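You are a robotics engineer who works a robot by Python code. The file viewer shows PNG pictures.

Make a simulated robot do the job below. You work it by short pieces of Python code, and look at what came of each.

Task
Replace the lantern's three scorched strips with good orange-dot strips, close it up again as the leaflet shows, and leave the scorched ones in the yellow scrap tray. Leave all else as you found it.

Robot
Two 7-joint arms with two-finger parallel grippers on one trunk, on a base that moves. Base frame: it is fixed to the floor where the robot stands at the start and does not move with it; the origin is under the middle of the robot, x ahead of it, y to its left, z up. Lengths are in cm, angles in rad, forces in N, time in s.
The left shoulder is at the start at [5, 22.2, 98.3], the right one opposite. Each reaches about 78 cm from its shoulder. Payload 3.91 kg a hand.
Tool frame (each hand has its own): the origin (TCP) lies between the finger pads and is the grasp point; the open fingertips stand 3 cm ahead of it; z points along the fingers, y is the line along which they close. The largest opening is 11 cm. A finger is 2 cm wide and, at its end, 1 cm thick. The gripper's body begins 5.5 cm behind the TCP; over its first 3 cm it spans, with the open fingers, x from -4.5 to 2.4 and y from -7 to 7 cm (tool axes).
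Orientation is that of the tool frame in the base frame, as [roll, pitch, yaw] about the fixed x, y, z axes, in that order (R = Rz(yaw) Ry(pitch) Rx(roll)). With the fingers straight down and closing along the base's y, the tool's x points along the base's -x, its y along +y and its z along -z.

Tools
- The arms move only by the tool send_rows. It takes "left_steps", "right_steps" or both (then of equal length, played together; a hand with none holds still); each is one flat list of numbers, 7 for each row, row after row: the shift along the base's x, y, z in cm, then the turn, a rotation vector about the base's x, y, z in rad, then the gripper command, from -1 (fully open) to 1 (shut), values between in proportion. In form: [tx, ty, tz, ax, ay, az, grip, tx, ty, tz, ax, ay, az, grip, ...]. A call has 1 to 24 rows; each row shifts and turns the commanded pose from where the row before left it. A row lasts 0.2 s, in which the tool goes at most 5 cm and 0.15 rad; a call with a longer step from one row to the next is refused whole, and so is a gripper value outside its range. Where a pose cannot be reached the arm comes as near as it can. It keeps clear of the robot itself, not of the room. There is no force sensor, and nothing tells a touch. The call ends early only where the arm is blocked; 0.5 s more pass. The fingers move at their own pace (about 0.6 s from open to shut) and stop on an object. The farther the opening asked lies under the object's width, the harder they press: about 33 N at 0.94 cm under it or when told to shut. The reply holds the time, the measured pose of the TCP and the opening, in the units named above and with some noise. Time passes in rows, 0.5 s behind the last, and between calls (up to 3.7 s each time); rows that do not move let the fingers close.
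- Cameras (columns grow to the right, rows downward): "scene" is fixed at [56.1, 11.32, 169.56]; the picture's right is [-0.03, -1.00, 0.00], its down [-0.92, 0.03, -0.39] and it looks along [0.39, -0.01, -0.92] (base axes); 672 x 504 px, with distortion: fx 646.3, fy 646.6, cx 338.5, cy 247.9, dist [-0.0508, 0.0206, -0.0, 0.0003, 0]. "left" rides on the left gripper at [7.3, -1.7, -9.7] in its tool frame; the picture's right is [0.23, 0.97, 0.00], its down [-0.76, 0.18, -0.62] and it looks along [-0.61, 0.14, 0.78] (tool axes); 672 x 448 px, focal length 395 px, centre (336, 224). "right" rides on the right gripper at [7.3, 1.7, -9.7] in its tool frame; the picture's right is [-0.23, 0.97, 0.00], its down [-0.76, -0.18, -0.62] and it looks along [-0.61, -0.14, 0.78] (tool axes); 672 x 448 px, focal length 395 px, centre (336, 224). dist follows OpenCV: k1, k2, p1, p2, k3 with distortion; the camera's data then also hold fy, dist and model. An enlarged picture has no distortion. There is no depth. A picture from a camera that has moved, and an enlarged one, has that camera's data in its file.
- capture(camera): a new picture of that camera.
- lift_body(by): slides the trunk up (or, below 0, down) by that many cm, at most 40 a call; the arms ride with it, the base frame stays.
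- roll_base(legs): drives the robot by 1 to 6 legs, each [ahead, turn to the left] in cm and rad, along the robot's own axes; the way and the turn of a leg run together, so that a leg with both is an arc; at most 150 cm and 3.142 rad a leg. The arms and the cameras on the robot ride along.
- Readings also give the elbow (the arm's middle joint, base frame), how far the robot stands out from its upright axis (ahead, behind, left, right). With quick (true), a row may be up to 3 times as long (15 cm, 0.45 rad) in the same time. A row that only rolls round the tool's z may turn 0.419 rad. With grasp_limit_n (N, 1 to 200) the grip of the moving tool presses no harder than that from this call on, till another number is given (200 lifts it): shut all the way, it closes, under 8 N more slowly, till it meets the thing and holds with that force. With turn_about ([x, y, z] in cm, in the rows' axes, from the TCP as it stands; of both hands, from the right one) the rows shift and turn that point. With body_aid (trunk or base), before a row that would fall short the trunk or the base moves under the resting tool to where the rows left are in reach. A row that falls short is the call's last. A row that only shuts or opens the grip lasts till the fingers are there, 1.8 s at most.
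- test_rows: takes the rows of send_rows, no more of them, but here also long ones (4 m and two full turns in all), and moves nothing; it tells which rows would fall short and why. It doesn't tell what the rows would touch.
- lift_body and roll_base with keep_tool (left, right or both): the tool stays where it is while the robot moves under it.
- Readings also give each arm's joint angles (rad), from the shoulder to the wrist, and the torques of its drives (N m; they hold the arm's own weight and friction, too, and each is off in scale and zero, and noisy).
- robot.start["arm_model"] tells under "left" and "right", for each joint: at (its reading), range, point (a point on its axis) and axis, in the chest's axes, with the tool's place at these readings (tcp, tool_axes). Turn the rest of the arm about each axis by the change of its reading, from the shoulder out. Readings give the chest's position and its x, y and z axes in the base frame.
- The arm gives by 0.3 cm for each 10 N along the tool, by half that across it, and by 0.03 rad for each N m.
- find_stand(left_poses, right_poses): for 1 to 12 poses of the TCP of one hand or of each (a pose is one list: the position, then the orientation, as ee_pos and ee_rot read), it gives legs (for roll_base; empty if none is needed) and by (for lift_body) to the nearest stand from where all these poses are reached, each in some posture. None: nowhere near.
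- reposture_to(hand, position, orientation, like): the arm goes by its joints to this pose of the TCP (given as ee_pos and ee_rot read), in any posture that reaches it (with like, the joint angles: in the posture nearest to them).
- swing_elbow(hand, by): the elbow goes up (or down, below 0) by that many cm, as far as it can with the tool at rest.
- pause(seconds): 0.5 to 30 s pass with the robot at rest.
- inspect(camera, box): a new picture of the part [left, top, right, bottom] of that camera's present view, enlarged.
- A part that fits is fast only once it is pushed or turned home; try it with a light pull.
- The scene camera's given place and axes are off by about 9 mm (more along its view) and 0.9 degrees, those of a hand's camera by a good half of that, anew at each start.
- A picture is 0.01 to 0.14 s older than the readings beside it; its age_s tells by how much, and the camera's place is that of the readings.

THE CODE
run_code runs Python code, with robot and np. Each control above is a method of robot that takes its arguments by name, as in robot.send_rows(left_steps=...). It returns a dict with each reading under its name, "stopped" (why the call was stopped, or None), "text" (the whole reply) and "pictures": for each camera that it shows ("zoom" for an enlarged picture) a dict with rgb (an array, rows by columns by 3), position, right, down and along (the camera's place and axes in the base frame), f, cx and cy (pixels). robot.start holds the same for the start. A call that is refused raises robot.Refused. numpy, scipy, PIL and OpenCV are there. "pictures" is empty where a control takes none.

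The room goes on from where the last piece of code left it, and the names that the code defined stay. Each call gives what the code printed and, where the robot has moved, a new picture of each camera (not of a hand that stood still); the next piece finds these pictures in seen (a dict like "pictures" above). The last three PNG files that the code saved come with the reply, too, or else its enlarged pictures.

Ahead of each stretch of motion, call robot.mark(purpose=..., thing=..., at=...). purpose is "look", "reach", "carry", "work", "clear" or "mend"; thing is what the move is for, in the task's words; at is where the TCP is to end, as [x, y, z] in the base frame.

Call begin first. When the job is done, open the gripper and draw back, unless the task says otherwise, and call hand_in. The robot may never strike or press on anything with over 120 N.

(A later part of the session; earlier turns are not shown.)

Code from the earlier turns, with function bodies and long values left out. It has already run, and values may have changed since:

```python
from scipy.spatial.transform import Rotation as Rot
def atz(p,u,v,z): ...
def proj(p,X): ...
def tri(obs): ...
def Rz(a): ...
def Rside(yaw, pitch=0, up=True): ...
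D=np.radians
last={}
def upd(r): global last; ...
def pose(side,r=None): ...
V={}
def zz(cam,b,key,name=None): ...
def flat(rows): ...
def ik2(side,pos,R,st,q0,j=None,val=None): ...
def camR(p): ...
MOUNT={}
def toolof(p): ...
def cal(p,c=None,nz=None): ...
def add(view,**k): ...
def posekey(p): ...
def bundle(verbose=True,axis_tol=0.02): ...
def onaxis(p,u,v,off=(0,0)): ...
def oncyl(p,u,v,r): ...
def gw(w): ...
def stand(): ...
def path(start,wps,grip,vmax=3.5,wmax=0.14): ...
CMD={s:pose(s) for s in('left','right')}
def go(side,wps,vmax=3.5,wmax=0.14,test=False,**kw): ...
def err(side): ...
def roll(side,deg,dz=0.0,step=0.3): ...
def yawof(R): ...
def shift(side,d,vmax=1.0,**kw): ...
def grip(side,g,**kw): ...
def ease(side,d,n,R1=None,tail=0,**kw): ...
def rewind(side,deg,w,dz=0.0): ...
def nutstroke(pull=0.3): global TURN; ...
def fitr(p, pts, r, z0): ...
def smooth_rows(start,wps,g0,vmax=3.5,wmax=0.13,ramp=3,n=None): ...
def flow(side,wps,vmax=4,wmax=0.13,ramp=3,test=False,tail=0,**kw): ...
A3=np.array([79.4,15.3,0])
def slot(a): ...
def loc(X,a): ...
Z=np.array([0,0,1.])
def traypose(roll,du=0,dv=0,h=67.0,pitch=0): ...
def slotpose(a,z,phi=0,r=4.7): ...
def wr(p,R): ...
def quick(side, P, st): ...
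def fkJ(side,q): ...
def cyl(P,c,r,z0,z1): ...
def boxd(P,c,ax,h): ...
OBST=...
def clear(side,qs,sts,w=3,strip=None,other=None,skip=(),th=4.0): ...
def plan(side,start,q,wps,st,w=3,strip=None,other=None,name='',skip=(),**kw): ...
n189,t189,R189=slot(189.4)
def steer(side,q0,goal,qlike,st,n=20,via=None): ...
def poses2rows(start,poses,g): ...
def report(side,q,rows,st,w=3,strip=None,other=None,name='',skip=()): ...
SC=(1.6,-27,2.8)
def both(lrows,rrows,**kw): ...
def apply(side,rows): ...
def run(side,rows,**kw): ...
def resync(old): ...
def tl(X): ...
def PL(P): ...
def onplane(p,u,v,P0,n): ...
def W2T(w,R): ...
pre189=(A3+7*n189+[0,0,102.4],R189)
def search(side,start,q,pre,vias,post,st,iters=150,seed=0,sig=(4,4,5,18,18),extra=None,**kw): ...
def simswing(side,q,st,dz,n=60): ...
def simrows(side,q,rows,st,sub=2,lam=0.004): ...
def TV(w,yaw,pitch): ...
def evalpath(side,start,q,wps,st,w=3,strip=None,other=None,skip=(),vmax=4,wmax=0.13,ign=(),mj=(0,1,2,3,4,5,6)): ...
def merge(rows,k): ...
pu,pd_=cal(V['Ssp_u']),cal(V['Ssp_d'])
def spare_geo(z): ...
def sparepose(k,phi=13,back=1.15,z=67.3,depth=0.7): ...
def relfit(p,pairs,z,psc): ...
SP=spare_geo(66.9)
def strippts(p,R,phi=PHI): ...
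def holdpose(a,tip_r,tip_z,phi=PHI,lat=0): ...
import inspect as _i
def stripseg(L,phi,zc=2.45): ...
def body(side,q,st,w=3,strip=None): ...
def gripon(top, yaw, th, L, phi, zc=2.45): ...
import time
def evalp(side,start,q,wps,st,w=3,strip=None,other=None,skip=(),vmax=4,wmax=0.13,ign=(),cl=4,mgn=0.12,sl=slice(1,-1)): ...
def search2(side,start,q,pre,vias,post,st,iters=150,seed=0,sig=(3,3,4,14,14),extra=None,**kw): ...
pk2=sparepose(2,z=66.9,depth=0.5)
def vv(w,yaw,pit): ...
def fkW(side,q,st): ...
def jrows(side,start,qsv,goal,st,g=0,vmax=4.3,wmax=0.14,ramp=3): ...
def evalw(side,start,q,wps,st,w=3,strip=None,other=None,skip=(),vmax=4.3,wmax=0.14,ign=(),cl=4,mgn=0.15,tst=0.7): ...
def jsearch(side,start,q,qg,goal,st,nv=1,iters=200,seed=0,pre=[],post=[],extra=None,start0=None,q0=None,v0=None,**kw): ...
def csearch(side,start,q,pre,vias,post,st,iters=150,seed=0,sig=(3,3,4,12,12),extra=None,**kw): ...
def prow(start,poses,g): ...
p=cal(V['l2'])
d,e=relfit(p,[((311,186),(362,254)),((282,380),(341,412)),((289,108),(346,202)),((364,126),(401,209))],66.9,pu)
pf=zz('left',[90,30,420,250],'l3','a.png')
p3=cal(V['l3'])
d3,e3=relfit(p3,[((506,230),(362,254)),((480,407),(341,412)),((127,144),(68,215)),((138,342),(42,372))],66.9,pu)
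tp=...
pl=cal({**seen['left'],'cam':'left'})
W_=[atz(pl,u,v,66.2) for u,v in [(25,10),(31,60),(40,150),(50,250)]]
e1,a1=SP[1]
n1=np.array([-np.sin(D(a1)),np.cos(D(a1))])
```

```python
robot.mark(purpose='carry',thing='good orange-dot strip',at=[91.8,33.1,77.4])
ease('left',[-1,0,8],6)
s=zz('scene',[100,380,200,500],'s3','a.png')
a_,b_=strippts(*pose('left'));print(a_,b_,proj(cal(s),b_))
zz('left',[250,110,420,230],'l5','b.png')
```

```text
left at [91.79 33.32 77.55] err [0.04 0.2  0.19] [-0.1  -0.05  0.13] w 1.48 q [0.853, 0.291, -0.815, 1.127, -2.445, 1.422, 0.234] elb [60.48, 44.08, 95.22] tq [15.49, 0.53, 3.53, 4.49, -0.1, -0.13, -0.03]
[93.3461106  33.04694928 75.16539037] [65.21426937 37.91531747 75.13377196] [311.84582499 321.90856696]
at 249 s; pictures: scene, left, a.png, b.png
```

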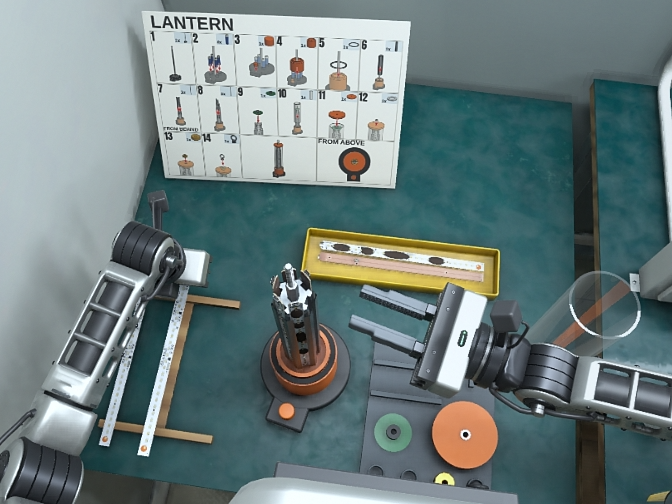

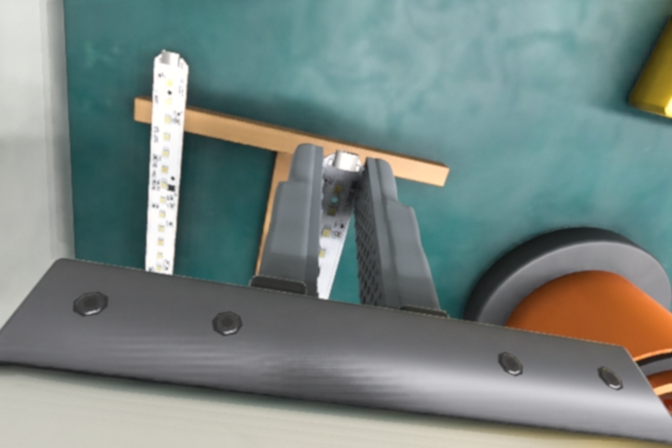

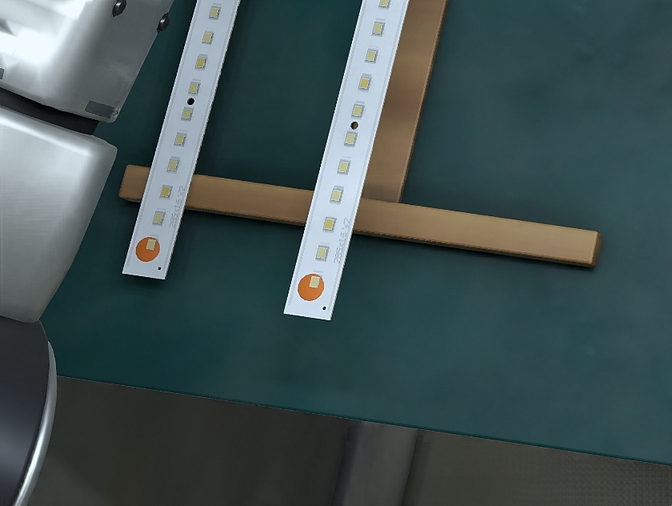

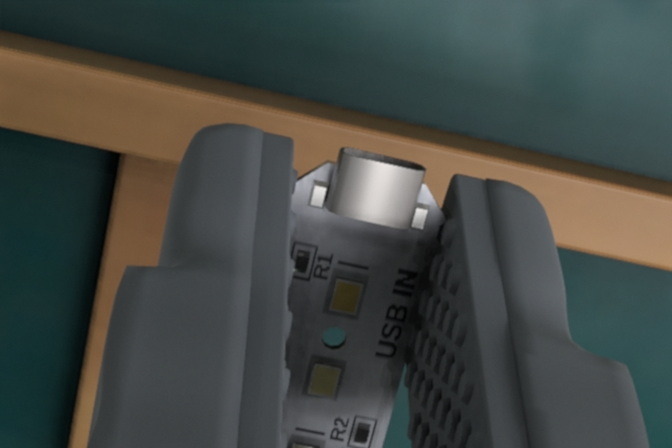

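```python
st=stand();qL=np.array(last['left_joint angles']);qR=np.array(last['right_joint angles'])
sts=[(st[0]-k*np.cos(st[2]),st[1]-k*np.sin(st[2]),st[2],st[3]) for k in np.linspace(0,13,8)]
print(clear('right',[qR]*8,sts,th=6),clear('left',[qL]*8,sts,strip='new',th=6),last['right_elbow'])
stB=sts[-1];dB=np.array([stB[0]-st[0],stB[1]-st[1],0])
PRB=(CMD['right'][0]+dB,CMD['right'][1])
wR=[W2T([55,1,100],Rside(D(35),D(-5))),pre189]
_,q1,_=plan('right',PRB,qR,wR,stB)
g189=slotpose(189.4,102.4);hi=slotpose(189.4,129.2)
_,q2,_=plan('right',pre189,q1,[g189,hi],stB,skip=('core',))
wA=[W2T([56,-4,120],Rside(D(35))),W2T([60,-12,104],Rside(D(56),D(-3)))]
_,q3,_=plan('right',hi,q2,wA,stB,strip=SC,w=1.5)
print([w[0].round(1) for w in wR+wA])
```

```text
{('tube', 'fore'): (5.5, 0), ('tube', 'wrist'): (5.1, 0)} {('wall', 'upper'): (4.9, 0)} [57.04, -36.56, 109.16]
 right 11 rows; end q [ 1.11  0.37 -1.53  2.06 -0.44 -1.62 -1.66] elb [ 58. -17. 101.] miss 0.0 margin 0.22 j 4 row 1 dq 0.46
    {}
 right 13 rows; end q [ 1.61  0.24 -1.05  1.91  0.18 -1.68 -2.06] elb [ 61. -13. 116.] miss 0.0 margin 0.33 j 6 row 11 dq 0.1
    {}
 right 11 rows; end q [ 0.61  1.1  -0.83  2.21  0.12 -0.1  -2.1 ] elb [ 44. -36. 102.] miss 0.0 margin 0.15 j 4 row 5 dq 0.23
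    {('core', 'strip'): (-1.1, 0)}
[array([ 70.5,  11.9, 101.7]), array([ 72.5,  14.2, 102.4]), array([ 71.6,   6.9, 120. ]), array([ 70.6,   3.8, 105. ])]
at 249 s; pictures: none, as the robot has not moved
```

```python
robot.mark(purpose='reach',thing='scorched strip in the front slot',at=[74.8,14.5,102.4])
old=stand();upd(robot.roll_base(legs=[[-13,0]]));print(stand(),last['robot x, y, heading']);resync(old)
st=stand();qR=np.array(last['right_joint angles'])
wR=[W2T([55,1,100],Rside(D(35),D(-5)))+(gw(2.2),),pre189]
_,q1,_=plan('right',CMD['right'],qR,wR,st,wmax=0.11)
flow('right',wR,wmax=0.11,test=True)
```

```text
(23.86, 9.91, 0.123, 113.38) [24.19, 10.09, 0.123]
left at [78.93 31.53 77.44] err [0.13 0.29 0.21] [-0.08  0.07  0.01] w 1.48 q [0.853, 0.291, -0.815, 1.124, -2.445, 1.422, 0.234] elb [47.67, 42.69, 95.1] tq [14.92, 0.6, 3.98, 4.89, -0.24, -0.24, 0.01]
right at [ 63.51   3.95 101.53] err [0.09 0.32 0.33] [ 0.01 -0.11  0.12] w 2.63 q [1.138, 1.292, -1.648, 2.292, -1.936, -0.353, -0.063] elb [44.12, -38.36, 109.06] tq [6.21, 2.99, 3.47, 2.6, -0.07, -0.9, -0.03]
 right 13 rows; end q [ 1.13  0.37 -1.53  2.06 -0.43 -1.63 -1.66] elb [ 58. -17. 101.] miss 0.0 margin 0.22 j 4 row 1 dq 0.44
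    {}
13 every row is in reach
at 251 s; pictures: scene, right, left
```

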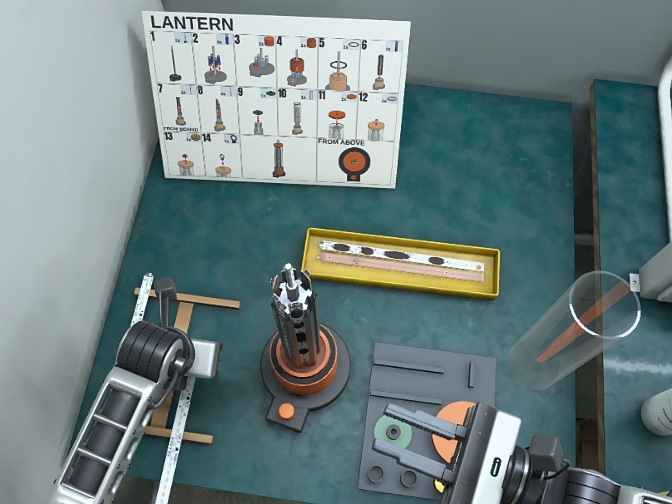

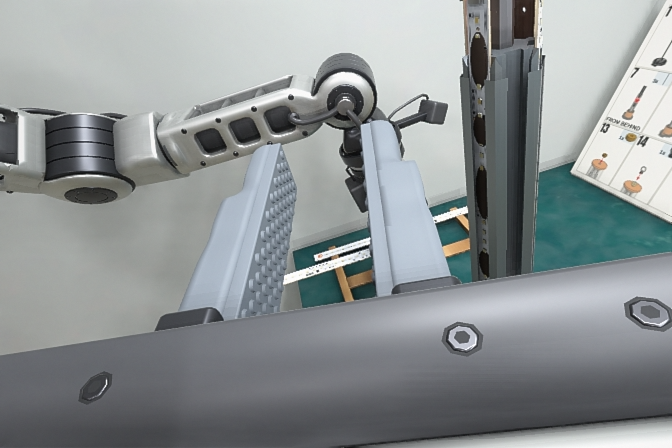

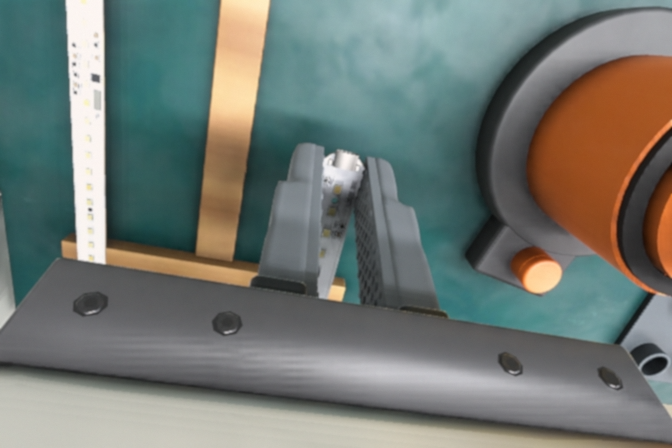

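```python
zz('right',[380,130,620,290],'rw','a.png')
zz('scene',[60,150,220,400],'sw','b.png')
zz('scene',[255,245,335,325],'s189','c.png')
```

```text
at 251 s; pictures: a.png, b.png, c.png
```

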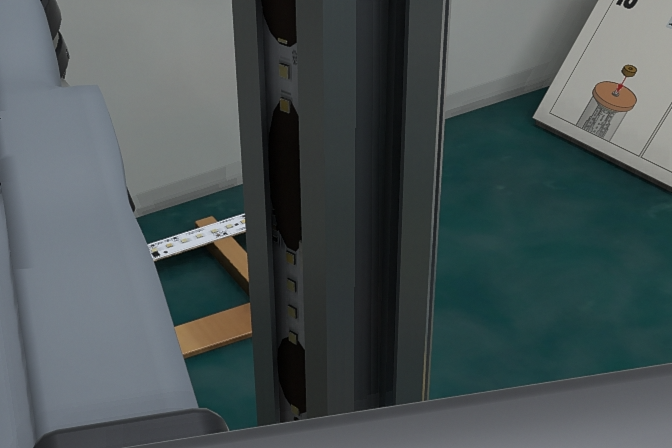

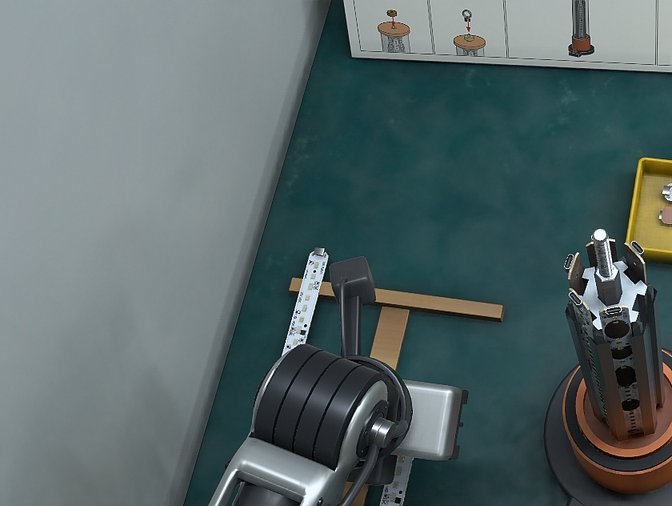

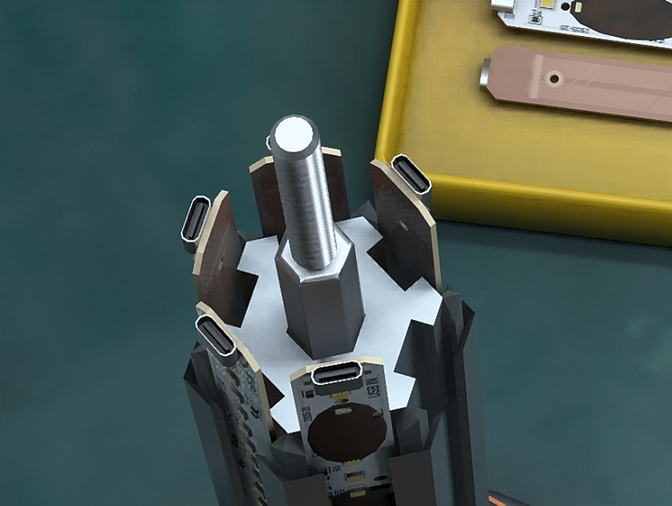

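```python
robot.mark(purpose='reach',thing='scorched strip in the front slot',at=[74.8,14.5,102.4])
flow('right',wR,wmax=0.11)
zz('right',[230,30,410,170],'r189','a.png')
zz('scene',[255,245,335,325],'s189b','b.png')
```

```text
right at [ 72.54  14.4  102.7 ] err [0.05 0.24 0.3 ] [ 0.   -0.01  0.15] w 2.21 q [1.124, 0.368, -1.529, 2.059, -0.431, -1.623, -1.656] elb [58.25, -17.28, 101.01] tq [8.82, -1.17, 3.49, 2.14, -0.83, 0.11, -0.04]
at 254 s; pictures: scene, right, a.png, b.png
```

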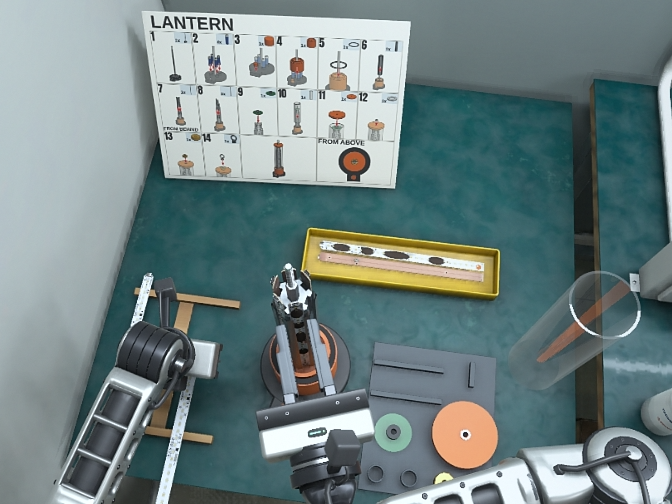

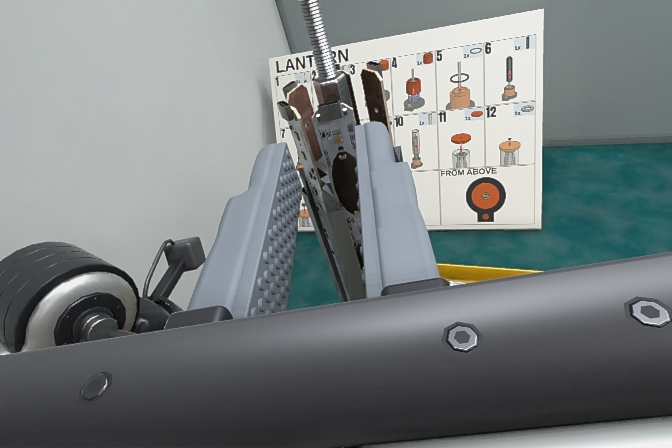

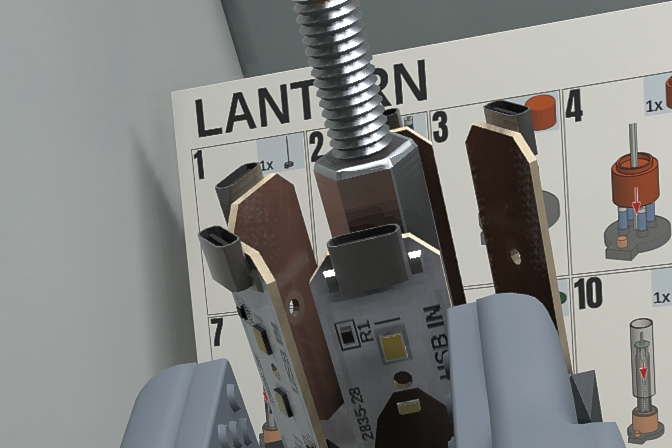

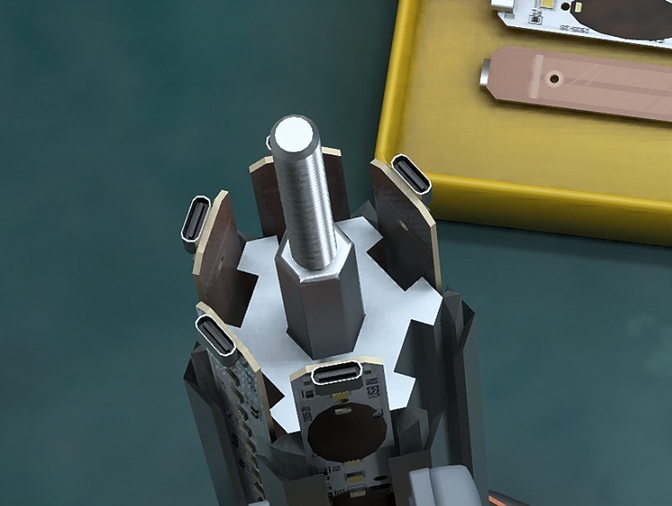

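```python
ps_=cal(V['s189b']);pr_=cal(V['r189'])
pairs=[((364,235),(337,373)),((219,235),(214,336)),((238,174),(195,219)),((506,106),(411,175))]
d,e=relfit(pr_,pairs,104.08,ps_);print(d,e)
for (a,b),ang in zip(pairs,(189.4,129.4,69.4,309.4)):
    X,er=tri([(pr_,*a),(ps_,*b)]);print(ang,loc(X,ang),er,loc(atz(ps_,*b,104.08),ang))
tp,tR=toolof(V['r189']);print('tool in slot frame',loc(tp-d,189.4),loc(tp,189.4),np.degrees(Rot.from_matrix(tR@pre189[1].T).as_rotvec()).round(2))
```

```text
[ 0.16557503 -0.0095607  -0.01267868] 2.148206891844893
189.4 [  2.1    0.01 104.11] [0.02, 0.02] [  2.1   -0.01 104.08]
129.4 [  2.15  -0.03 104.12] [0.04, 0.04] [  2.18  -0.06 104.08]
69.4 [  2.15  -0.02 104.12] [0.04, 0.04] [  2.19  -0.   104.08]
309.4 [  2.19   0.04 104.14] [0.02, 0.02] [  2.19   0.07 104.08]
tool in slot frame [  7.11  -0.34 102.9 ] [  6.95  -0.31 102.89] [ 0.12 -0.01  0.02]
at 254 s; pictures: none, as the robot has not moved
```

```python
robot.mark(purpose='reach',thing='scorched strip in the front slot',at=[74.8,14.5,102.4])
ease('right',-2.3*n189+0.32*t189-0.4*Z,5)
zz('right',[250,70,410,190],'r189c','a.png')
zz('scene',[270,275,320,325],'s189c','b.png')
print(loc(toolof(V['r189c'])[0],189.4))
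```

```text
right at [ 74.8   14.43 102.26] err [-0.02  0.21  0.26] [-0.01 -0.1   0.08] w 2.21 q [1.133, 0.379, -1.517, 1.986, -0.417, -1.541, -1.632] elb [58.36, -17.35, 101.28] tq [10.06, 0.08, 4.37, 1.88, -0.65, 0.33, 0.0]
[  4.67  -0.03 102.46]
at 255 s; pictures: scene, right, a.png, b.png
```

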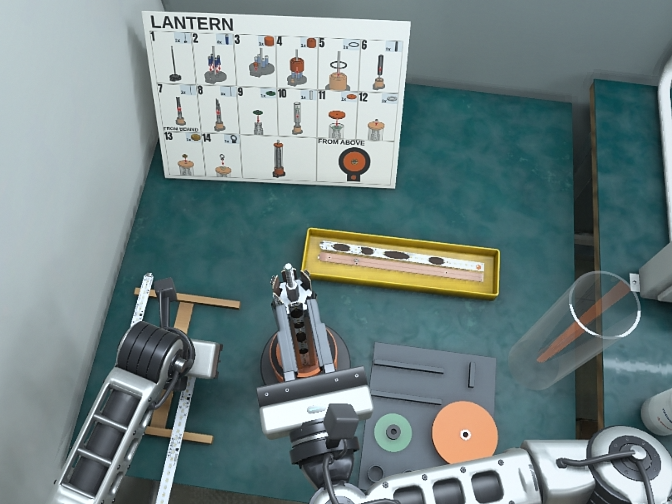

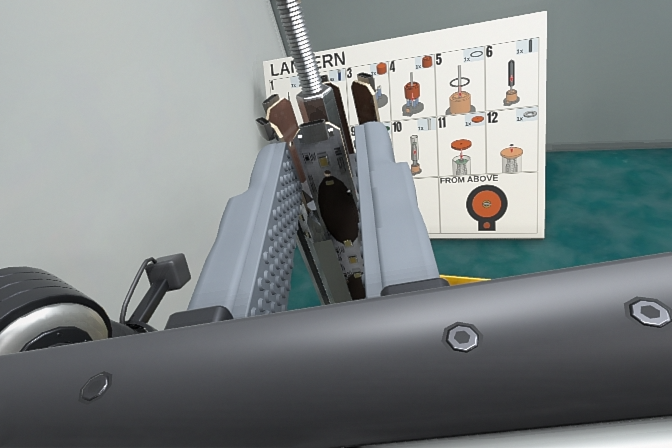

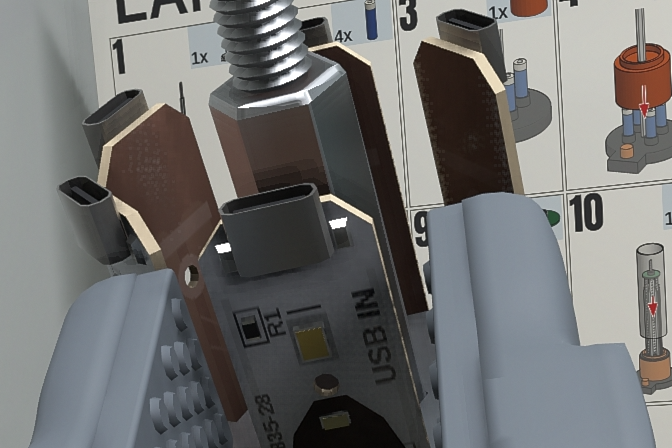

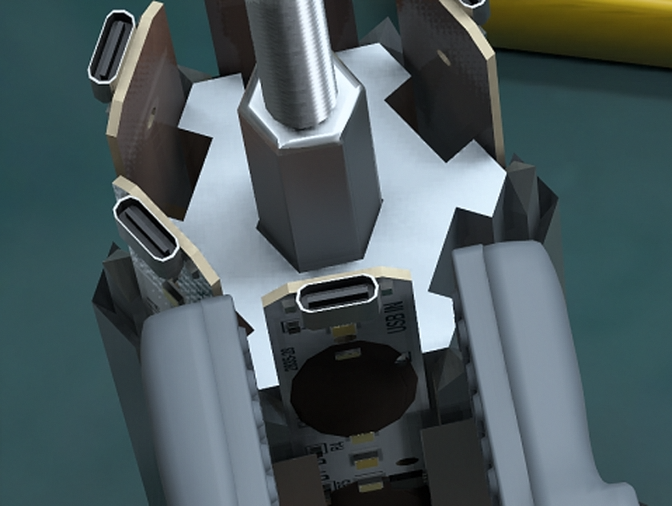

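```python
robot.mark(purpose='work',thing='scorched strip (pull it out of the front slot)',at=[74.8,14.4,129.0])
grip('right',1,grasp_limit_n=15)
zz('right',[250,70,410,190],'r189d','a.png')
ease('right',[0,0,1],3)
zz('right',[250,70,410,190],'r189e','b.png')
zz('scene',[265,270,325,330],'s189d','c.png')
```

```text
right at [ 74.79  14.44 102.27] err [-0.03  0.22  0.27] [-0.07 -0.2   0.31] w 1.51 q [1.133, 0.379, -1.517, 1.988, -0.417, -1.541, -1.632] elb [58.23, -17.62, 101.38] tq [9.66, -0.26, 3.86, 2.78, -0.79, 0.06, -0.01]
right at [ 74.96  14.59 103.27] err [0.14 0.37 0.27] [-0.15  0.06  0.36] w 1.54 q [1.147, 0.377, -1.499, 1.997, -0.393, -1.546, -1.651] elb [58.51, -17.28, 101.95] tq [10.4, 0.41, 4.06, 2.13, -0.84, 0.22, -0.04]
at 257 s; pictures: scene, right, a.png, b.png, c.png
```

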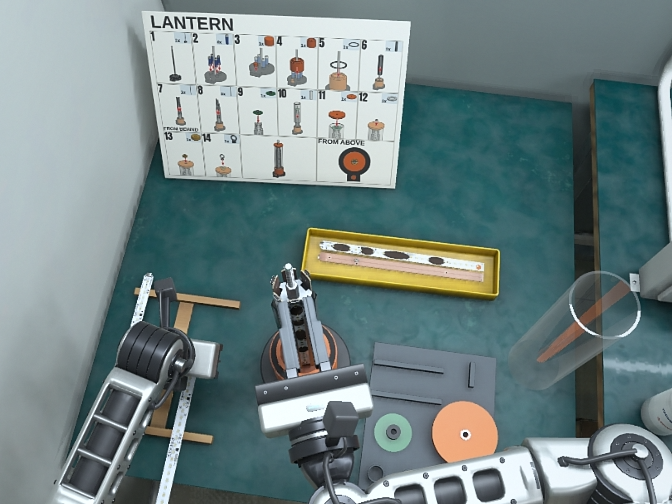

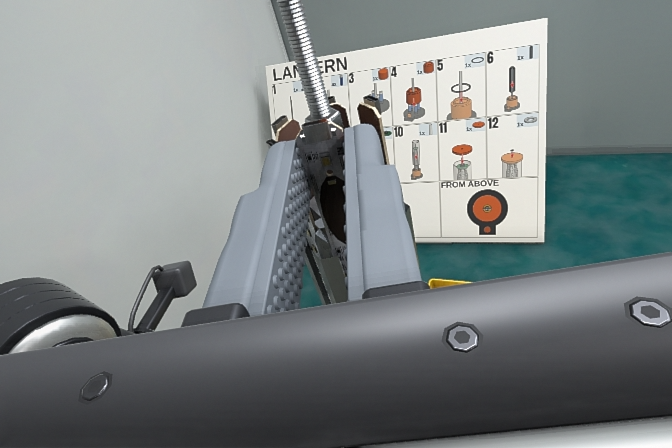

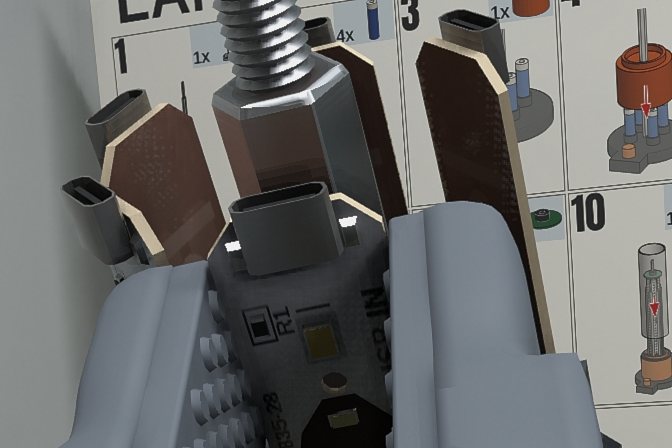

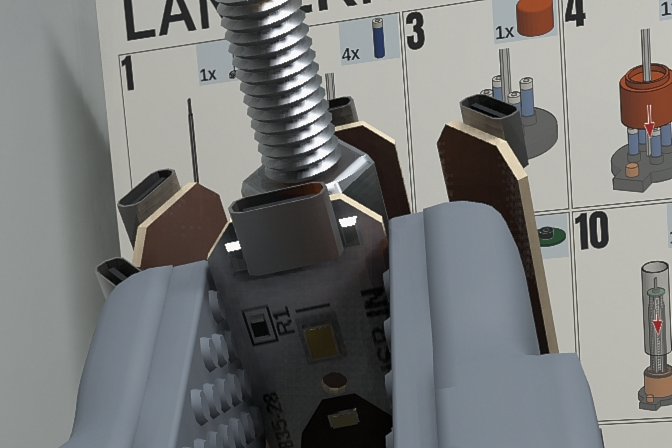

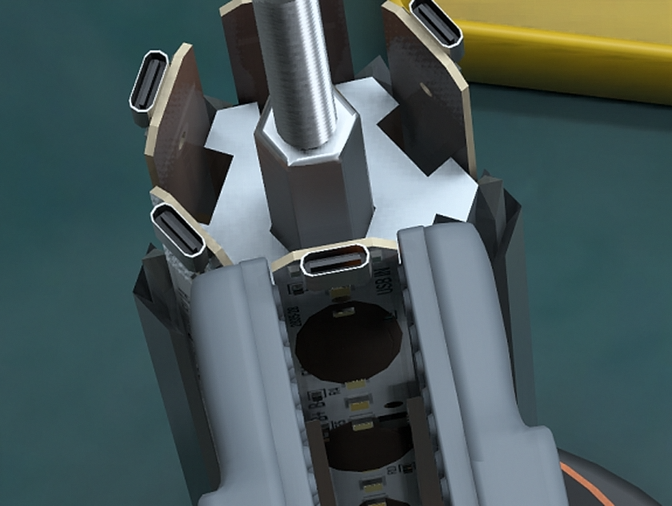

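```python
dv=0.08*n189+25.6*Z
print(robot.test_rows(right_steps=flat([[*(dv/8),0,0,0,1]]*8))['text'])
ease('right',dv,13)
zz('left',[0,0,672,448],'x','a.png') if False else None
zz('right',[250,70,410,190],'r189f','b.png')
```

```text
every row is in reach
right at [ 74.69  14.42 128.78] err [-0.05  0.22  0.18] [-0.02 -0.1   0.25] w 1.53 q [1.623, 0.257, -1.072, 1.913, 0.188, -1.672, -2.033] elb [60.99, -13.83, 115.74] tq [10.44, -0.1, 3.64, -0.2, -0.67, 0.61, -0.05]
at 260 s; pictures: scene, right, b.png
```

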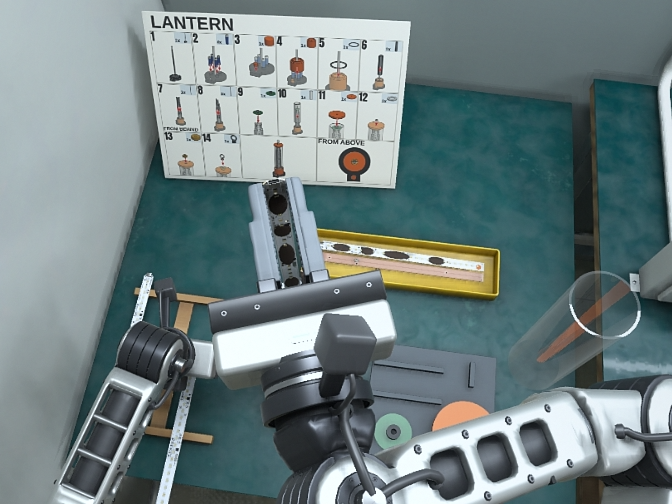

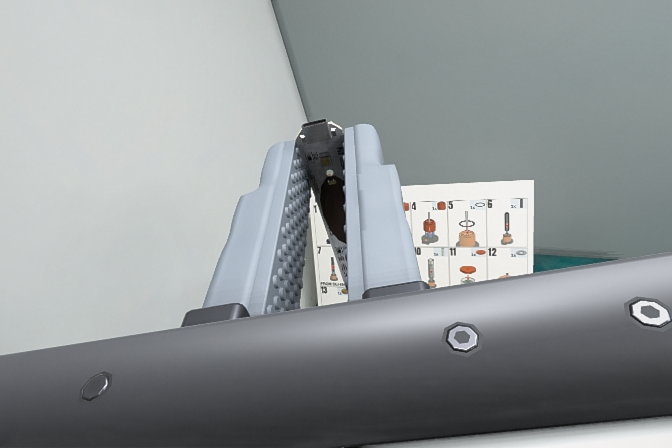

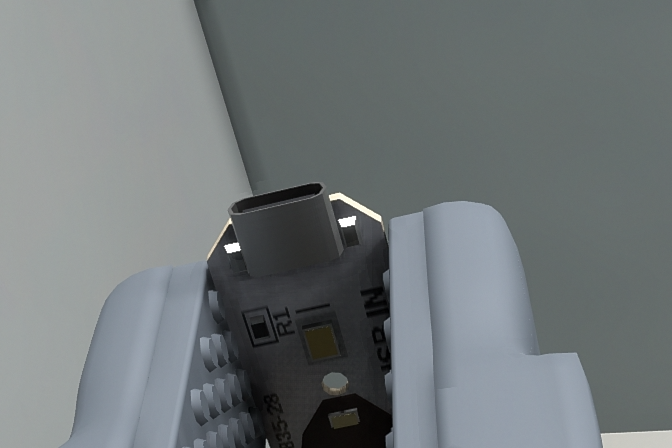

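```python
def camview(side,P,X):
    t,M=MOUNT[side];Rc=P[1]@M;o=P[0]+P[1]@t;v=Rc.T@(np.array(X)-o);return (336+395*v[0]/v[2]).round(0),(224+395*v[1]/v[2]).round(0),np.linalg.norm(v).round(1)
st=stand();qR=np.array(last['right_joint angles']);PR=CMD['right']
mouth=A3+2*n189+Z*100.7
stN=(st[0]+12.4*np.cos(st[2]),st[1]+12.4*np.sin(st[2]),st[2],st[3]);dN=np.array([stN[0]-st[0],stN[1]-st[1],0])
for obs in [(np.array([76,-1,107.]),Rside(D(45),D(0))),(np.array([77,0,106.]),Rside(D(48),D(0))),(np.array([77,1,107.]),Rside(D(42),D(3)))]:
    print(camview('right',obs,mouth),camview('right',obs,mouth+[0,0,4]))
    wA=[(PR[0]+3*n189-1*t189*0+[0,-0.5,0.3],Rside(D(12))),(np.array([72,6,122.]),Rside(D(28))),obs]
    _,q3,_=plan('right',PR,qR,wA,st,strip=SC,w=1.5)
    sts=[(st[0]+k*np.cos(st[2]),st[1]+k*np.sin(st[2]),st[2],st[3]) for k in np.linspace(0,12.4,6)]
    print('  roll',clear('right',[q3]*6,sts,strip=SC,th=6))
    oth=body('right',q3,st,1.5,SC)
    lo=holdpose(189.4,2.0,78);ql,_,_=ik2('left',*lo,st,np.array([0.7,0.1,-1.1,1.81,-1.0,-1.25,-1.95]));print('  left low',clear('left',[ql],st,other=oth,th=9,skip=('core','wall')))
print(traypose(0,0,0,67.3)[0],traypose(15,0,0,67.3)[0])
```

```text
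(np.float64(211.0), np.float64(206.0), np.float64(28.5)) (np.float64(184.0), np.float64(156.0), np.float64(26.8))
 right 12 rows; end q [ 0.77  1.16 -0.87  2.14  0.25 -0.22 -2.1 ] elb [ 45. -37. 105.] miss 0.0 margin 0.16 j 4 row 6 dq 0.21
    {('core', 'strip'): (-0.6, 0)}
  roll {}
  left low {('arm', 'body'): (6.0, 0)}
(np.float64(209.0), np.float64(200.0), np.float64(27.1)) (np.float64(181.0), np.float64(146.0), np.float64(25.5))
 right 12 rows; end q [ 0.84  1.13 -0.96  2.06  0.32 -0.14 -2.18] elb [ 46. -36. 104.] miss 0.0 margin 0.16 j 4 row 6 dq 0.22
    {('core', 'strip'): (-0.6, 0)}
  roll {('tube', 'fore'): (5.6, 5)}
  left low {('arm', 'wrist'): (8.9, 0), ('arm', 'body'): (5.6, 0), ('arm', 'fing'): (8.3, 0)}
(np.float64(201.0), np.float64(221.0), np.float64(26.4)) (np.float64(170.0), np.float64(169.0), np.float64(24.5))
 right 12 rows; end q [ 0.87  1.08 -0.93  2.14  0.31 -0.39 -2.16] elb [ 47. -35. 104.] miss 0.0 margin 0.16 j 4 row 6 dq 0.19
    {('core', 'strip'): (-0.6, 0)}
  roll {}
  left low {('arm', 'wrist'): (7.4, 0), ('arm', 'body'): (3.9, 0), ('arm', 'fing'): (7.6, 0)}
[99.03356719 11.04217911 70.3       ] [98.2698661  11.18234448 70.19777748]
at 260 s; pictures: none, as the robot has not moved
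```

```python
obs=(np.array([76,-0.5,107.]),Rside(D(45),D(0)))
wA=[(PR[0]+3*n189+[0,-0.5,0.3],Rside(D(12))),(np.array([72,6,122.]),Rside(D(28))),obs]
_,q3,_=plan('right',PR,qR,wA,st,strip=SC,w=1.5)
for dz,rl in [(0,20),(-4,15),(-7,12),(-10,8)]:
    s2=(stN[0],stN[1],stN[2],stN[3]+dz);o2=(obs[0]+dN+[0,0,dz],obs[1]);tp_=traypose(rl,-0.25,0,67.3)
    print('dz',dz,'roll',rl,quick('right',tp_,s2),clear('right',[q3],s2,strip=SC))
    plan('right',o2,q3,[(np.array([95,5,96.]),Rside(D(62),D(42))),traypose(rl,-0.25,0,73),tp_],s2,strip=SC,w=1.5)
```

```text
right 12 rows; end q [ 0.78  1.15 -0.87  2.14  0.24 -0.23 -2.1 ] elb [ 45. -36. 104.] miss 0.0 margin 0.16 j 4 row 6 dq 0.2
    {('core', 'strip'): (-0.6, 0)}
dz 0 roll 20 58.2 dn  56 out  51 up  42 in  47 {}
 right 18 rows; end q [ 1.26 -0.19 -2.53  0.36 -1.13  0.77 -0.58] elb [ 70.   0. 103.] miss 0.1 margin 0.0 j 3 row 8 dq 0.67
    {('core', 'fore'): (0.9, 17), ('table', 'strip'): (0.9, 17), ('core', 'body'): (3.6, 17), ('table', 'fing'): (3.0, 17)}
dz -4 roll 15 57.8 dn  67 out  59 up  47 in  56 {('tube', 'fore'): (3.2, 0), ('tube', 'wrist'): (4.0, 0)}
 right 18 rows; end q [ 1.39 -0.16 -2.56  0.46 -0.96  0.86 -0.66] elb [ 71.  -1. 102.] miss 0.2 margin 0.0 j 3 row 4 dq 0.79
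    {('tube', 'fore'): (3.3, 0), ('core', 'fore'): (2.1, 17), ('table', 'strip'): (0.9, 17), ('table', 'fing'): (3.3, 17)}
dz -7 roll 12 57.6 dn  74 out  65 up  52 in  62 {('tube', 'fore'): (1.0, 0), ('tube', 'wrist'): (2.0, 0), ('side', 'upper'): (3.8, 0)}
 right 18 rows; end q [ 1.23  1.28 -0.68  2.01  1.72 -0.4  -3.  ] elb [ 57. -37. 104.] miss 90.7 margin 0.0 j 7 row 4 dq 1.26
    {('tube', 'fore'): (1.1, 0), ('tube', 'wrist'): (2.1, 0), ('tube', 'strip'): (2.0, 9), ('core', 'body'): (0.5, 15), ('tube', 'upper'): (1.0, 15)}
dz -10 roll 8 58.0 dn  79 out  70 up  60 in  69 {('tube', 'fore'): (-0.1, 0), ('tube', 'wrist'): (0.9, 0), ('table', 'strip'): (3.4, 0), ('side', 'upper'): (1.8, 0), ('side', 'fore'): (3.0, 0)}
 right 18 rows; end q [ 1.38  1.19 -0.76  1.97  1.76 -0.36 -3.  ] elb [ 60. -35. 102.] miss 91.8 margin 0.0 j 7 row 4 dq 1.45
    {('tube', 'fore'): (-0.5, 1), ('tube', 'wrist'): (0.8, 0), ('table', 'strip'): (3.3, 1), ('side', 'upper'): (-1.1, 12), ('side', 'fore'): (2.0, 12), ('tube', 'body'): (3.7, 7), ('tube', 'strip'): (-1.3, 15)}
at 260 s; pictures: none, as the robot has not moved
```

```python
def hp(a,r,z,lean=0,lat=0,phi=13,foot=None):
    n,tt,_=slot(a);R=Rside(D(a+180),-D(phi+lean));b=strippts(np.zeros(3),R,phi)[1] if foot is None else R@foot
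    return A3+r*n+lat*tt+Z*z-b,R
qL=np.array(last['left_joint angles']);PL=CMD['left']
h189=hp(189.4,4.0,102,4);print(h189[0],wr(*h189))
qg,e,el=ik2('left',*h189,st,np.array([1.25,-0.05,-0.92,1.95,-0.5,-1.6,-2.35]));print(qg.round(2),el)
t0=time.time();cj=[]
for sd,v0 in enumerate([[[1.1,0.3,-0.5,1.36,-2.3,0.72,-0.16],[0.95,-0.0,-0.8,1.78,-1.2,-0.54,-0.89]],[[1.0,0.3,-0.7,1.45,-2.2,0.7,-0.2],[1.05,0.05,-0.85,1.75,-1.4,-0.5,-1.0]]]):
    w_=jsearch('left',PL,qL,qg,h189,st,nv=2,iters=380,seed=sd,v0=v0,strip='new',w=1.5,ign=(('core','strip'),),tst=1.5,mgn=0.3,cl=4,extra=lambda i:30*(i[7][5]>0)+40*max(0,-0.1-i[7][1]))
    o=plan('left',PL,qL,w_,st,strip='new',w=1.5,vmax=4.3,wmax=0.14);cj.append((w_,o))
    print(np.array([a[0] for a in w_[::3]]).round(0).tolist(),time.time()-t0)
```

```text
[ 71.24886941  13.95058908 128.74059271] [ 53.28532151  10.97674301 123.17383545]
[ 1.24 -0.05 -0.94  1.95 -0.54 -1.6  -2.33] [ 54.57046007  33.1264014  104.7035266 ]
70.1 (37, 101, 4.3, 6, 2.0, 0.0, 0.27, array([ 1.19, -0.09, -0.88,  1.95, -0.58, -1.56, -2.4 ]), array([ 54.,  32., 103.])) [[1.45, 0.36, -1.06, 1.17, -2.28, 0.87, 0.24], [1.0, -0.51, -0.74, 1.42, -1.14, -0.8, -1.15]]
 left 37 rows; end q [ 1.19 -0.09 -0.88  1.95 -0.58 -1.56 -2.4 ] elb [ 54.  32. 103.] miss 0.6 margin 0.0 j 2 row 21 dq 0.27
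    {('core', 'strip'): (0.9, 35)}
[[86.0, 31.0, 88.0], [93.0, 26.0, 113.0], [90.0, 12.0, 118.0], [81.0, -1.0, 126.0], [76.0, -3.0, 131.0], [76.0, -0.0, 131.0], [76.0, 4.0, 129.0], [73.0, 9.0, 129.0]] 27.3514347076416
52.2 (30, 88, 6, 6, 0.6, 0.36, 0.22, array([ 1.27, -0.03, -0.95,  1.95, -0.52, -1.62, -2.31]), array([ 55.,  34., 105.])) [[1.18, 0.4, -0.72, 1.41, -2.19, 0.39, -0.33], [1.21, 0.11, -1.06, 1.56, -1.21, -0.39, -0.95]]
 left 30 rows; end q [ 1.27 -0.03 -0.95  1.95 -0.52 -1.62 -2.31] elb [ 55.  34. 105.] miss 0.0 margin 0.36 j 2 row 26 dq 0.22
    {('core', 'strip'): (0.6, 28)}
[[85.0, 31.0, 84.0], [91.0, 28.0, 108.0], [88.0, 24.0, 123.0], [82.0, 13.0, 126.0], [77.0, 4.0, 126.0], [76.0, 5.0, 129.0], [75.0, 7.0, 130.0], [73.0, 10.0, 129.0]] 51.32205319404602
at 260 s; pictures: none, as the robot has not moved
```

```python
def showpath(side,start,q,wps,st,step=2,vmax=4.3,wmax=0.14,sp=lambda p,R:strippts(p,R)):
    rows=smooth_rows(start,wps,0,vmax,wmax);o=simrows(side,q,rows,st,sub=2)
    for i in list(range(0,len(o),step))+[len(o)-1]:
        p,R=fkW(side,o[i][0],st);z=R[:,2];a,b=sp(p,R);S_=a+(b-a)*np.linspace(0,1,30)[:,None];dd=OBST['core'](S_).min()
        print(i,p.round(0),'yaw %.0f pit %.0f roll %.0f'%(np.degrees(np.arctan2(z[1],z[0])),-np.degrees(np.arcsin(z[2])),np.degrees(np.arcsin(R[2,1]))),'foot',b.round(0),'d %.1f'%dd,o[i][0].round(2),o[i][1].round(0))
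showpath('left',PL,qL,cj[1][0],st)
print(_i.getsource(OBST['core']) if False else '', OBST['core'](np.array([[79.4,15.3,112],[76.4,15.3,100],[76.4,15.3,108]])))
```

```text
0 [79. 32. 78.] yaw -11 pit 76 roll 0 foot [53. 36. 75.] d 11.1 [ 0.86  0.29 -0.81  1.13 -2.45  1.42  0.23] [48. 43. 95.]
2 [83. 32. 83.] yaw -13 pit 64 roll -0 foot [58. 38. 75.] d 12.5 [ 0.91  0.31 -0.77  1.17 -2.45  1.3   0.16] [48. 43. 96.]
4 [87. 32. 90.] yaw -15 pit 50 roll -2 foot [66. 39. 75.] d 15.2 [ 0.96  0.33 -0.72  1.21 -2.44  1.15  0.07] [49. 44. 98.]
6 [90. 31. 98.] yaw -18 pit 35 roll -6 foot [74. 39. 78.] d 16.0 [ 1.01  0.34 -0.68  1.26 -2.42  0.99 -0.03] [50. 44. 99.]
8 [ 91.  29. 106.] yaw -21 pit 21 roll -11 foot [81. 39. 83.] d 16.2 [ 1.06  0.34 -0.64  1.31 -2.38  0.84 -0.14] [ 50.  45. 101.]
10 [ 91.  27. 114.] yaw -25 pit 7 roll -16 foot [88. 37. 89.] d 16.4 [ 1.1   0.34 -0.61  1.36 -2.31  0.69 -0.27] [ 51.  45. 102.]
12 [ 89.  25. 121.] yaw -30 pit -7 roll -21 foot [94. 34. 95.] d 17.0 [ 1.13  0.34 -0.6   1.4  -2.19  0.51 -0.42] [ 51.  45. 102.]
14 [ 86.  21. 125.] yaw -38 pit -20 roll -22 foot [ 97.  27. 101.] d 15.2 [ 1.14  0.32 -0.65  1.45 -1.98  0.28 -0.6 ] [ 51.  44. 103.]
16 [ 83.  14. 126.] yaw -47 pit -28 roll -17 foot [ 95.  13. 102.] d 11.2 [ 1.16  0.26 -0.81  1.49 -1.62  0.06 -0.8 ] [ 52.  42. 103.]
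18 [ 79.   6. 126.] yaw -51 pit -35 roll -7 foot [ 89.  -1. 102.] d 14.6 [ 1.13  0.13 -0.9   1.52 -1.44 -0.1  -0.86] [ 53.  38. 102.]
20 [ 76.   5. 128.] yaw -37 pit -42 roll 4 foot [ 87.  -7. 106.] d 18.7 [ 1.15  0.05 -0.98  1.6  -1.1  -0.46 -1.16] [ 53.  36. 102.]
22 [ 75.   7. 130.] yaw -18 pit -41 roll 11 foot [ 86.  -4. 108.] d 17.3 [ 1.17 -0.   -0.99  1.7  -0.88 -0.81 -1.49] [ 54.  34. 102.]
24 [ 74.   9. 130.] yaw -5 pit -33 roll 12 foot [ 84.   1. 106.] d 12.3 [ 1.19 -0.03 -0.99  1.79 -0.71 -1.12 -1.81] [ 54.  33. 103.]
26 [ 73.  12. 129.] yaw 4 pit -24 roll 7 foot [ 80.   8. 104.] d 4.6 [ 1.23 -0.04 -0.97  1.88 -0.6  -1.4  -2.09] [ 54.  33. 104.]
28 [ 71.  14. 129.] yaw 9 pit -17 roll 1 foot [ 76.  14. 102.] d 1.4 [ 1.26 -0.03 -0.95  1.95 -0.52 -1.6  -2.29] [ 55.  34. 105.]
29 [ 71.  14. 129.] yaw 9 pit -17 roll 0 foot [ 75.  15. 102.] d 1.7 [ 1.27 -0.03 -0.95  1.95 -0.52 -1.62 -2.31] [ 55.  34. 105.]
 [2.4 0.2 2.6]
at 260 s; pictures: none, as the robot has not moved
```

```python
_jrows=jrows
def upright(R):
    z=R[:,2];y=R[:,1];pit=-np.arcsin(np.clip(z[2],-1,1))
    yaw=np.arctan2(z[1],z[0]) if abs(pit)<D(60) else np.arctan2(y[0],-y[1])
    return Rside(yaw,pit)
def jrows(side,start,qsv,goal,st,**kw):
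    W=_jrows(side,start,qsv,goal,st,**kw);out=[]
    for p,R in W[:-1]:
        R2=upright(R);out.append((p-19.04*R[:,2]+19.04*R2[:,2],R2))
    return out+[W[-1]]
othR=body('right',q3,st,1.5,SC)
f189=hp(189.4,8.0,103,3,lat=-1.5);print(f189[0])
qg,e,el=ik2('left',*f189,st,np.array([1.25,-0.0,-0.95,1.98,-0.54,-1.6,-2.33]));print(qg.round(2),el)
t0=time.time();cj=[]
for sd,v0 in enumerate([[[1.1,0.33,-0.65,1.35,-2.1,0.2,-0.2],[1.2,0.2,-0.85,1.65,-1.3,-0.6,-1.2]],[[1.05,0.35,-0.6,1.4,-2.4,0.3,0.0],[1.15,0.25,-0.8,1.6,-1.5,-0.45,-1.0]]]):
    w_=jsearch('left',PL,qL,qg,f189,st,nv=2,iters=300,seed=sd,v0=v0,post=[h189],strip='new',w=1.5,other=othR,ign=(('core','strip'),),tst=1.8,mgn=0.3,cl=4.5,extra=lambda i:30*(i[7][5]>0)+40*max(0,-0.1-i[7][1]))
    cj.append(w_);showpath('left',PL,qL,w_,st,step=3);print(time.time()-t0)
```

```text
[ 67.51865332  14.85347171 129.81090341]
[ 1.28 -0.05 -0.93  2.07 -0.51 -1.74 -2.4 ] [ 54.84032115  33.03214454 105.67573909]
44.0 (29, 86, 6, 5.2, 1.6, 0.31, 0.27, array([ 1.2 , -0.08, -0.89,  1.95, -0.57, -1.57, -2.39]), array([ 54.,  32., 103.])) [[1.13, 0.33, -0.8, 1.06, -2.08, 0.29, -0.21], [1.16, 0.31, -0.89, 1.77, -1.06, -0.63, -1.44]]
0 [79. 32. 78.] yaw -11 pit 76 roll 0 foot [53. 36. 75.] d 11.1 [ 0.86  0.29 -0.81  1.13 -2.45  1.41  0.23] [48. 43. 95.]
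3 [86. 31. 84.] yaw -16 pit 57 roll 0 foot [63. 38. 72.] d 12.7 [ 0.92  0.29 -0.75  1.09 -2.44  1.14  0.09] [49. 43. 97.]
6 [92. 30. 93.] yaw -21 pit 34 roll 0 foot [75. 36. 73.] d 14.0 [ 0.99  0.27 -0.66  1.07 -2.36  0.85 -0.08] [50. 42. 98.]
9 [ 95.  29. 104.] yaw -22 pit 11 roll 0 foot [87. 32. 79.] d 14.0 [ 1.04  0.24 -0.57  1.06 -2.22  0.55 -0.26] [ 51.  42. 100.]
12 [ 95.  28. 114.] yaw -24 pit -13 roll 0 foot [97. 27. 87.] d 17.8 [ 1.05  0.23 -0.56  1.11 -1.83  0.23 -0.61] [ 51.  42. 100.]
15 [ 88.  22. 124.] yaw -29 pit -33 roll 0 foot [98. 17. 99.] d 14.4 [ 0.98  0.11 -0.43  1.34 -1.46  0.13 -1.08] [51. 38. 98.]
18 [ 79.  19. 131.] yaw -27 pit -47 roll 0 foot [ 94.  11. 110.] d 12.6 [ 1.06  0.23 -0.73  1.67 -1.18 -0.34 -1.23] [ 51.  41. 100.]
21 [ 74.  20. 133.] yaw -5 pit -47 roll 0 foot [ 92.  18. 112.] d 11.7 [ 1.13  0.24 -0.85  1.87 -0.89 -0.83 -1.82] [ 52.  42. 102.]
24 [ 70.  17. 132.] yaw 9 pit -29 roll 0 foot [ 80.  19. 107.] d 3.0 [ 1.2   0.06 -0.88  2.02 -0.64 -1.39 -2.32] [ 54.  36. 104.]
27 [ 70.  14. 129.] yaw 9 pit -17 roll 0 foot [ 74.  15. 102.] d 2.6 [ 1.2  -0.08 -0.89  1.98 -0.57 -1.6  -2.4 ] [ 54.  32. 104.]
28 [ 71.  14. 129.] yaw 9 pit -17 roll 0 foot [ 75.  15. 102.] d 1.7 [ 1.2  -0.08 -0.89  1.95 -0.57 -1.57 -2.39] [ 54.  32. 103.]
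17.024680137634277
72.1 (48, 137, 4.9, 6, 3.8, 0.27, 0.32, array([ 1.2 , -0.08, -0.89,  1.95, -0.57, -1.57, -2.38]), array([ 54.,  32., 104.])) [[1.3, 0.28, -0.83, 1.32, -2.32, 0.21, -0.32], [1.3, -0.06, -0.77, 1.85, -1.79, -0.49, -0.95]]
0 [79. 32. 78.] yaw -11 pit 76 roll 0 foot [53. 36. 75.] d 11.0 [ 0.86  0.29 -0.81  1.13 -2.45  1.42  0.23] [48. 42. 95.]
3 [86. 30. 86.] yaw -15 pit 58 roll 0 foot [62. 36. 74.] d 11.6 [ 0.95  0.27 -0.76  1.14 -2.46  1.21  0.14] [49. 42. 97.]
6 [91. 27. 96.] yaw -17 pit 37 roll 0 foot [73. 33. 77.] d 12.2 [ 1.03  0.24 -0.69  1.16 -2.49  0.99  0.12] [ 51.  41. 100.]
9 [ 93.  24. 108.] yaw -22 pit 17 roll 0 foot [83. 28. 84.] d 10.7 [ 1.11  0.2  -0.63  1.2  -2.46  0.78  0.06] [ 52.  41. 101.]
12 [ 92.  21. 120.] yaw -29 pit -4 roll 0 foot [90. 22. 93.] d 9.7 [ 1.17  0.16 -0.57  1.25 -2.34  0.55 -0.04] [ 53.  40. 103.]
15 [ 87.  17. 129.] yaw -40 pit -24 roll 0 foot [ 92.  12. 103.] d 10.8 [ 1.21  0.16 -0.61  1.35 -2.01  0.28 -0.22] [ 53.  40. 104.]
18 [ 78.  11. 136.] yaw -55 pit -40 roll 0 foot [ 86.  -1. 113.] d 17.0 [ 1.21  0.08 -0.63  1.49 -1.33  0.12 -0.78] [ 54.  37. 104.]
21 [ 69.   8. 141.] yaw -65 pit -52 roll -0 foot [ 78. -10. 121.] d 26.9 [ 1.14 -0.13 -0.52  1.63 -1.29  0.13 -0.88] [ 54.  31. 102.]
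24 [ 69.  10. 142.] yaw -44 pit -58 roll -1 foot [ 85.  -4. 125.] d 24.6 [ 1.36  0.13 -0.86  1.72 -1.07 -0.48 -1.12] [ 55.  38. 108.]
27 [ 64.  11. 145.] yaw -32 pit -69 roll 0 foot [ 84.  -2. 132.] d 28.6 [ 1.4   0.05 -0.88  1.79 -1.13 -0.71 -1.3 ] [ 55.  36. 109.]
30 [ 54.  14. 147.] yaw -31 pit -87 roll -0 foot [ 77.   0. 142.] d 35.9 [ 1.39  0.03 -0.86  1.94 -1.43 -0.83 -1.25] [ 55.  36. 109.]
33 [ 59.  11. 145.] yaw -22 pit -66 roll 0 foot [ 80.   2. 131.] d 24.5 [ 1.4   0.03 -0.89  2.01 -0.9  -0.91 -1.79] [ 55.  36. 109.]
36 [ 61.  13. 143.] yaw -1 pit -57 roll 1 foot [ 81.  12. 125.] d 16.1 [ 1.42  0.04 -0.93  2.04 -0.81 -1.19 -2.13] [ 55.  36. 110.]
39 [ 61.  18. 142.] yaw 21 pit -53 roll 0 foot [ 79.  25. 123.] d 16.3 [ 1.45  0.09 -0.94  2.06 -0.87 -1.43 -2.41] [ 55.  37. 111.]
42 [ 65.  17. 137.] yaw 16 pit -36 roll 0 foot [ 77.  21. 113.] d 6.7 [ 1.35 -0.   -0.91  2.07 -0.73 -1.57 -2.45] [ 55.  35. 108.]
45 [ 68.  15. 130.] yaw 9 pit -16 roll 0 foot [ 72.  16. 103.] d 5.2 [ 1.21 -0.09 -0.88  2.06 -0.56 -1.68 -2.46] [ 54.  32. 104.]
47 [ 71.  14. 129.] yaw 9 pit -17 roll 0 foot [ 75.  15. 102.] d 1.7 [ 1.2  -0.08 -0.89  1.95 -0.57 -1.57 -2.38] [ 54.  32. 104.]
43.78613090515137
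at 260 s; pictures: none, as the robot has not moved
```

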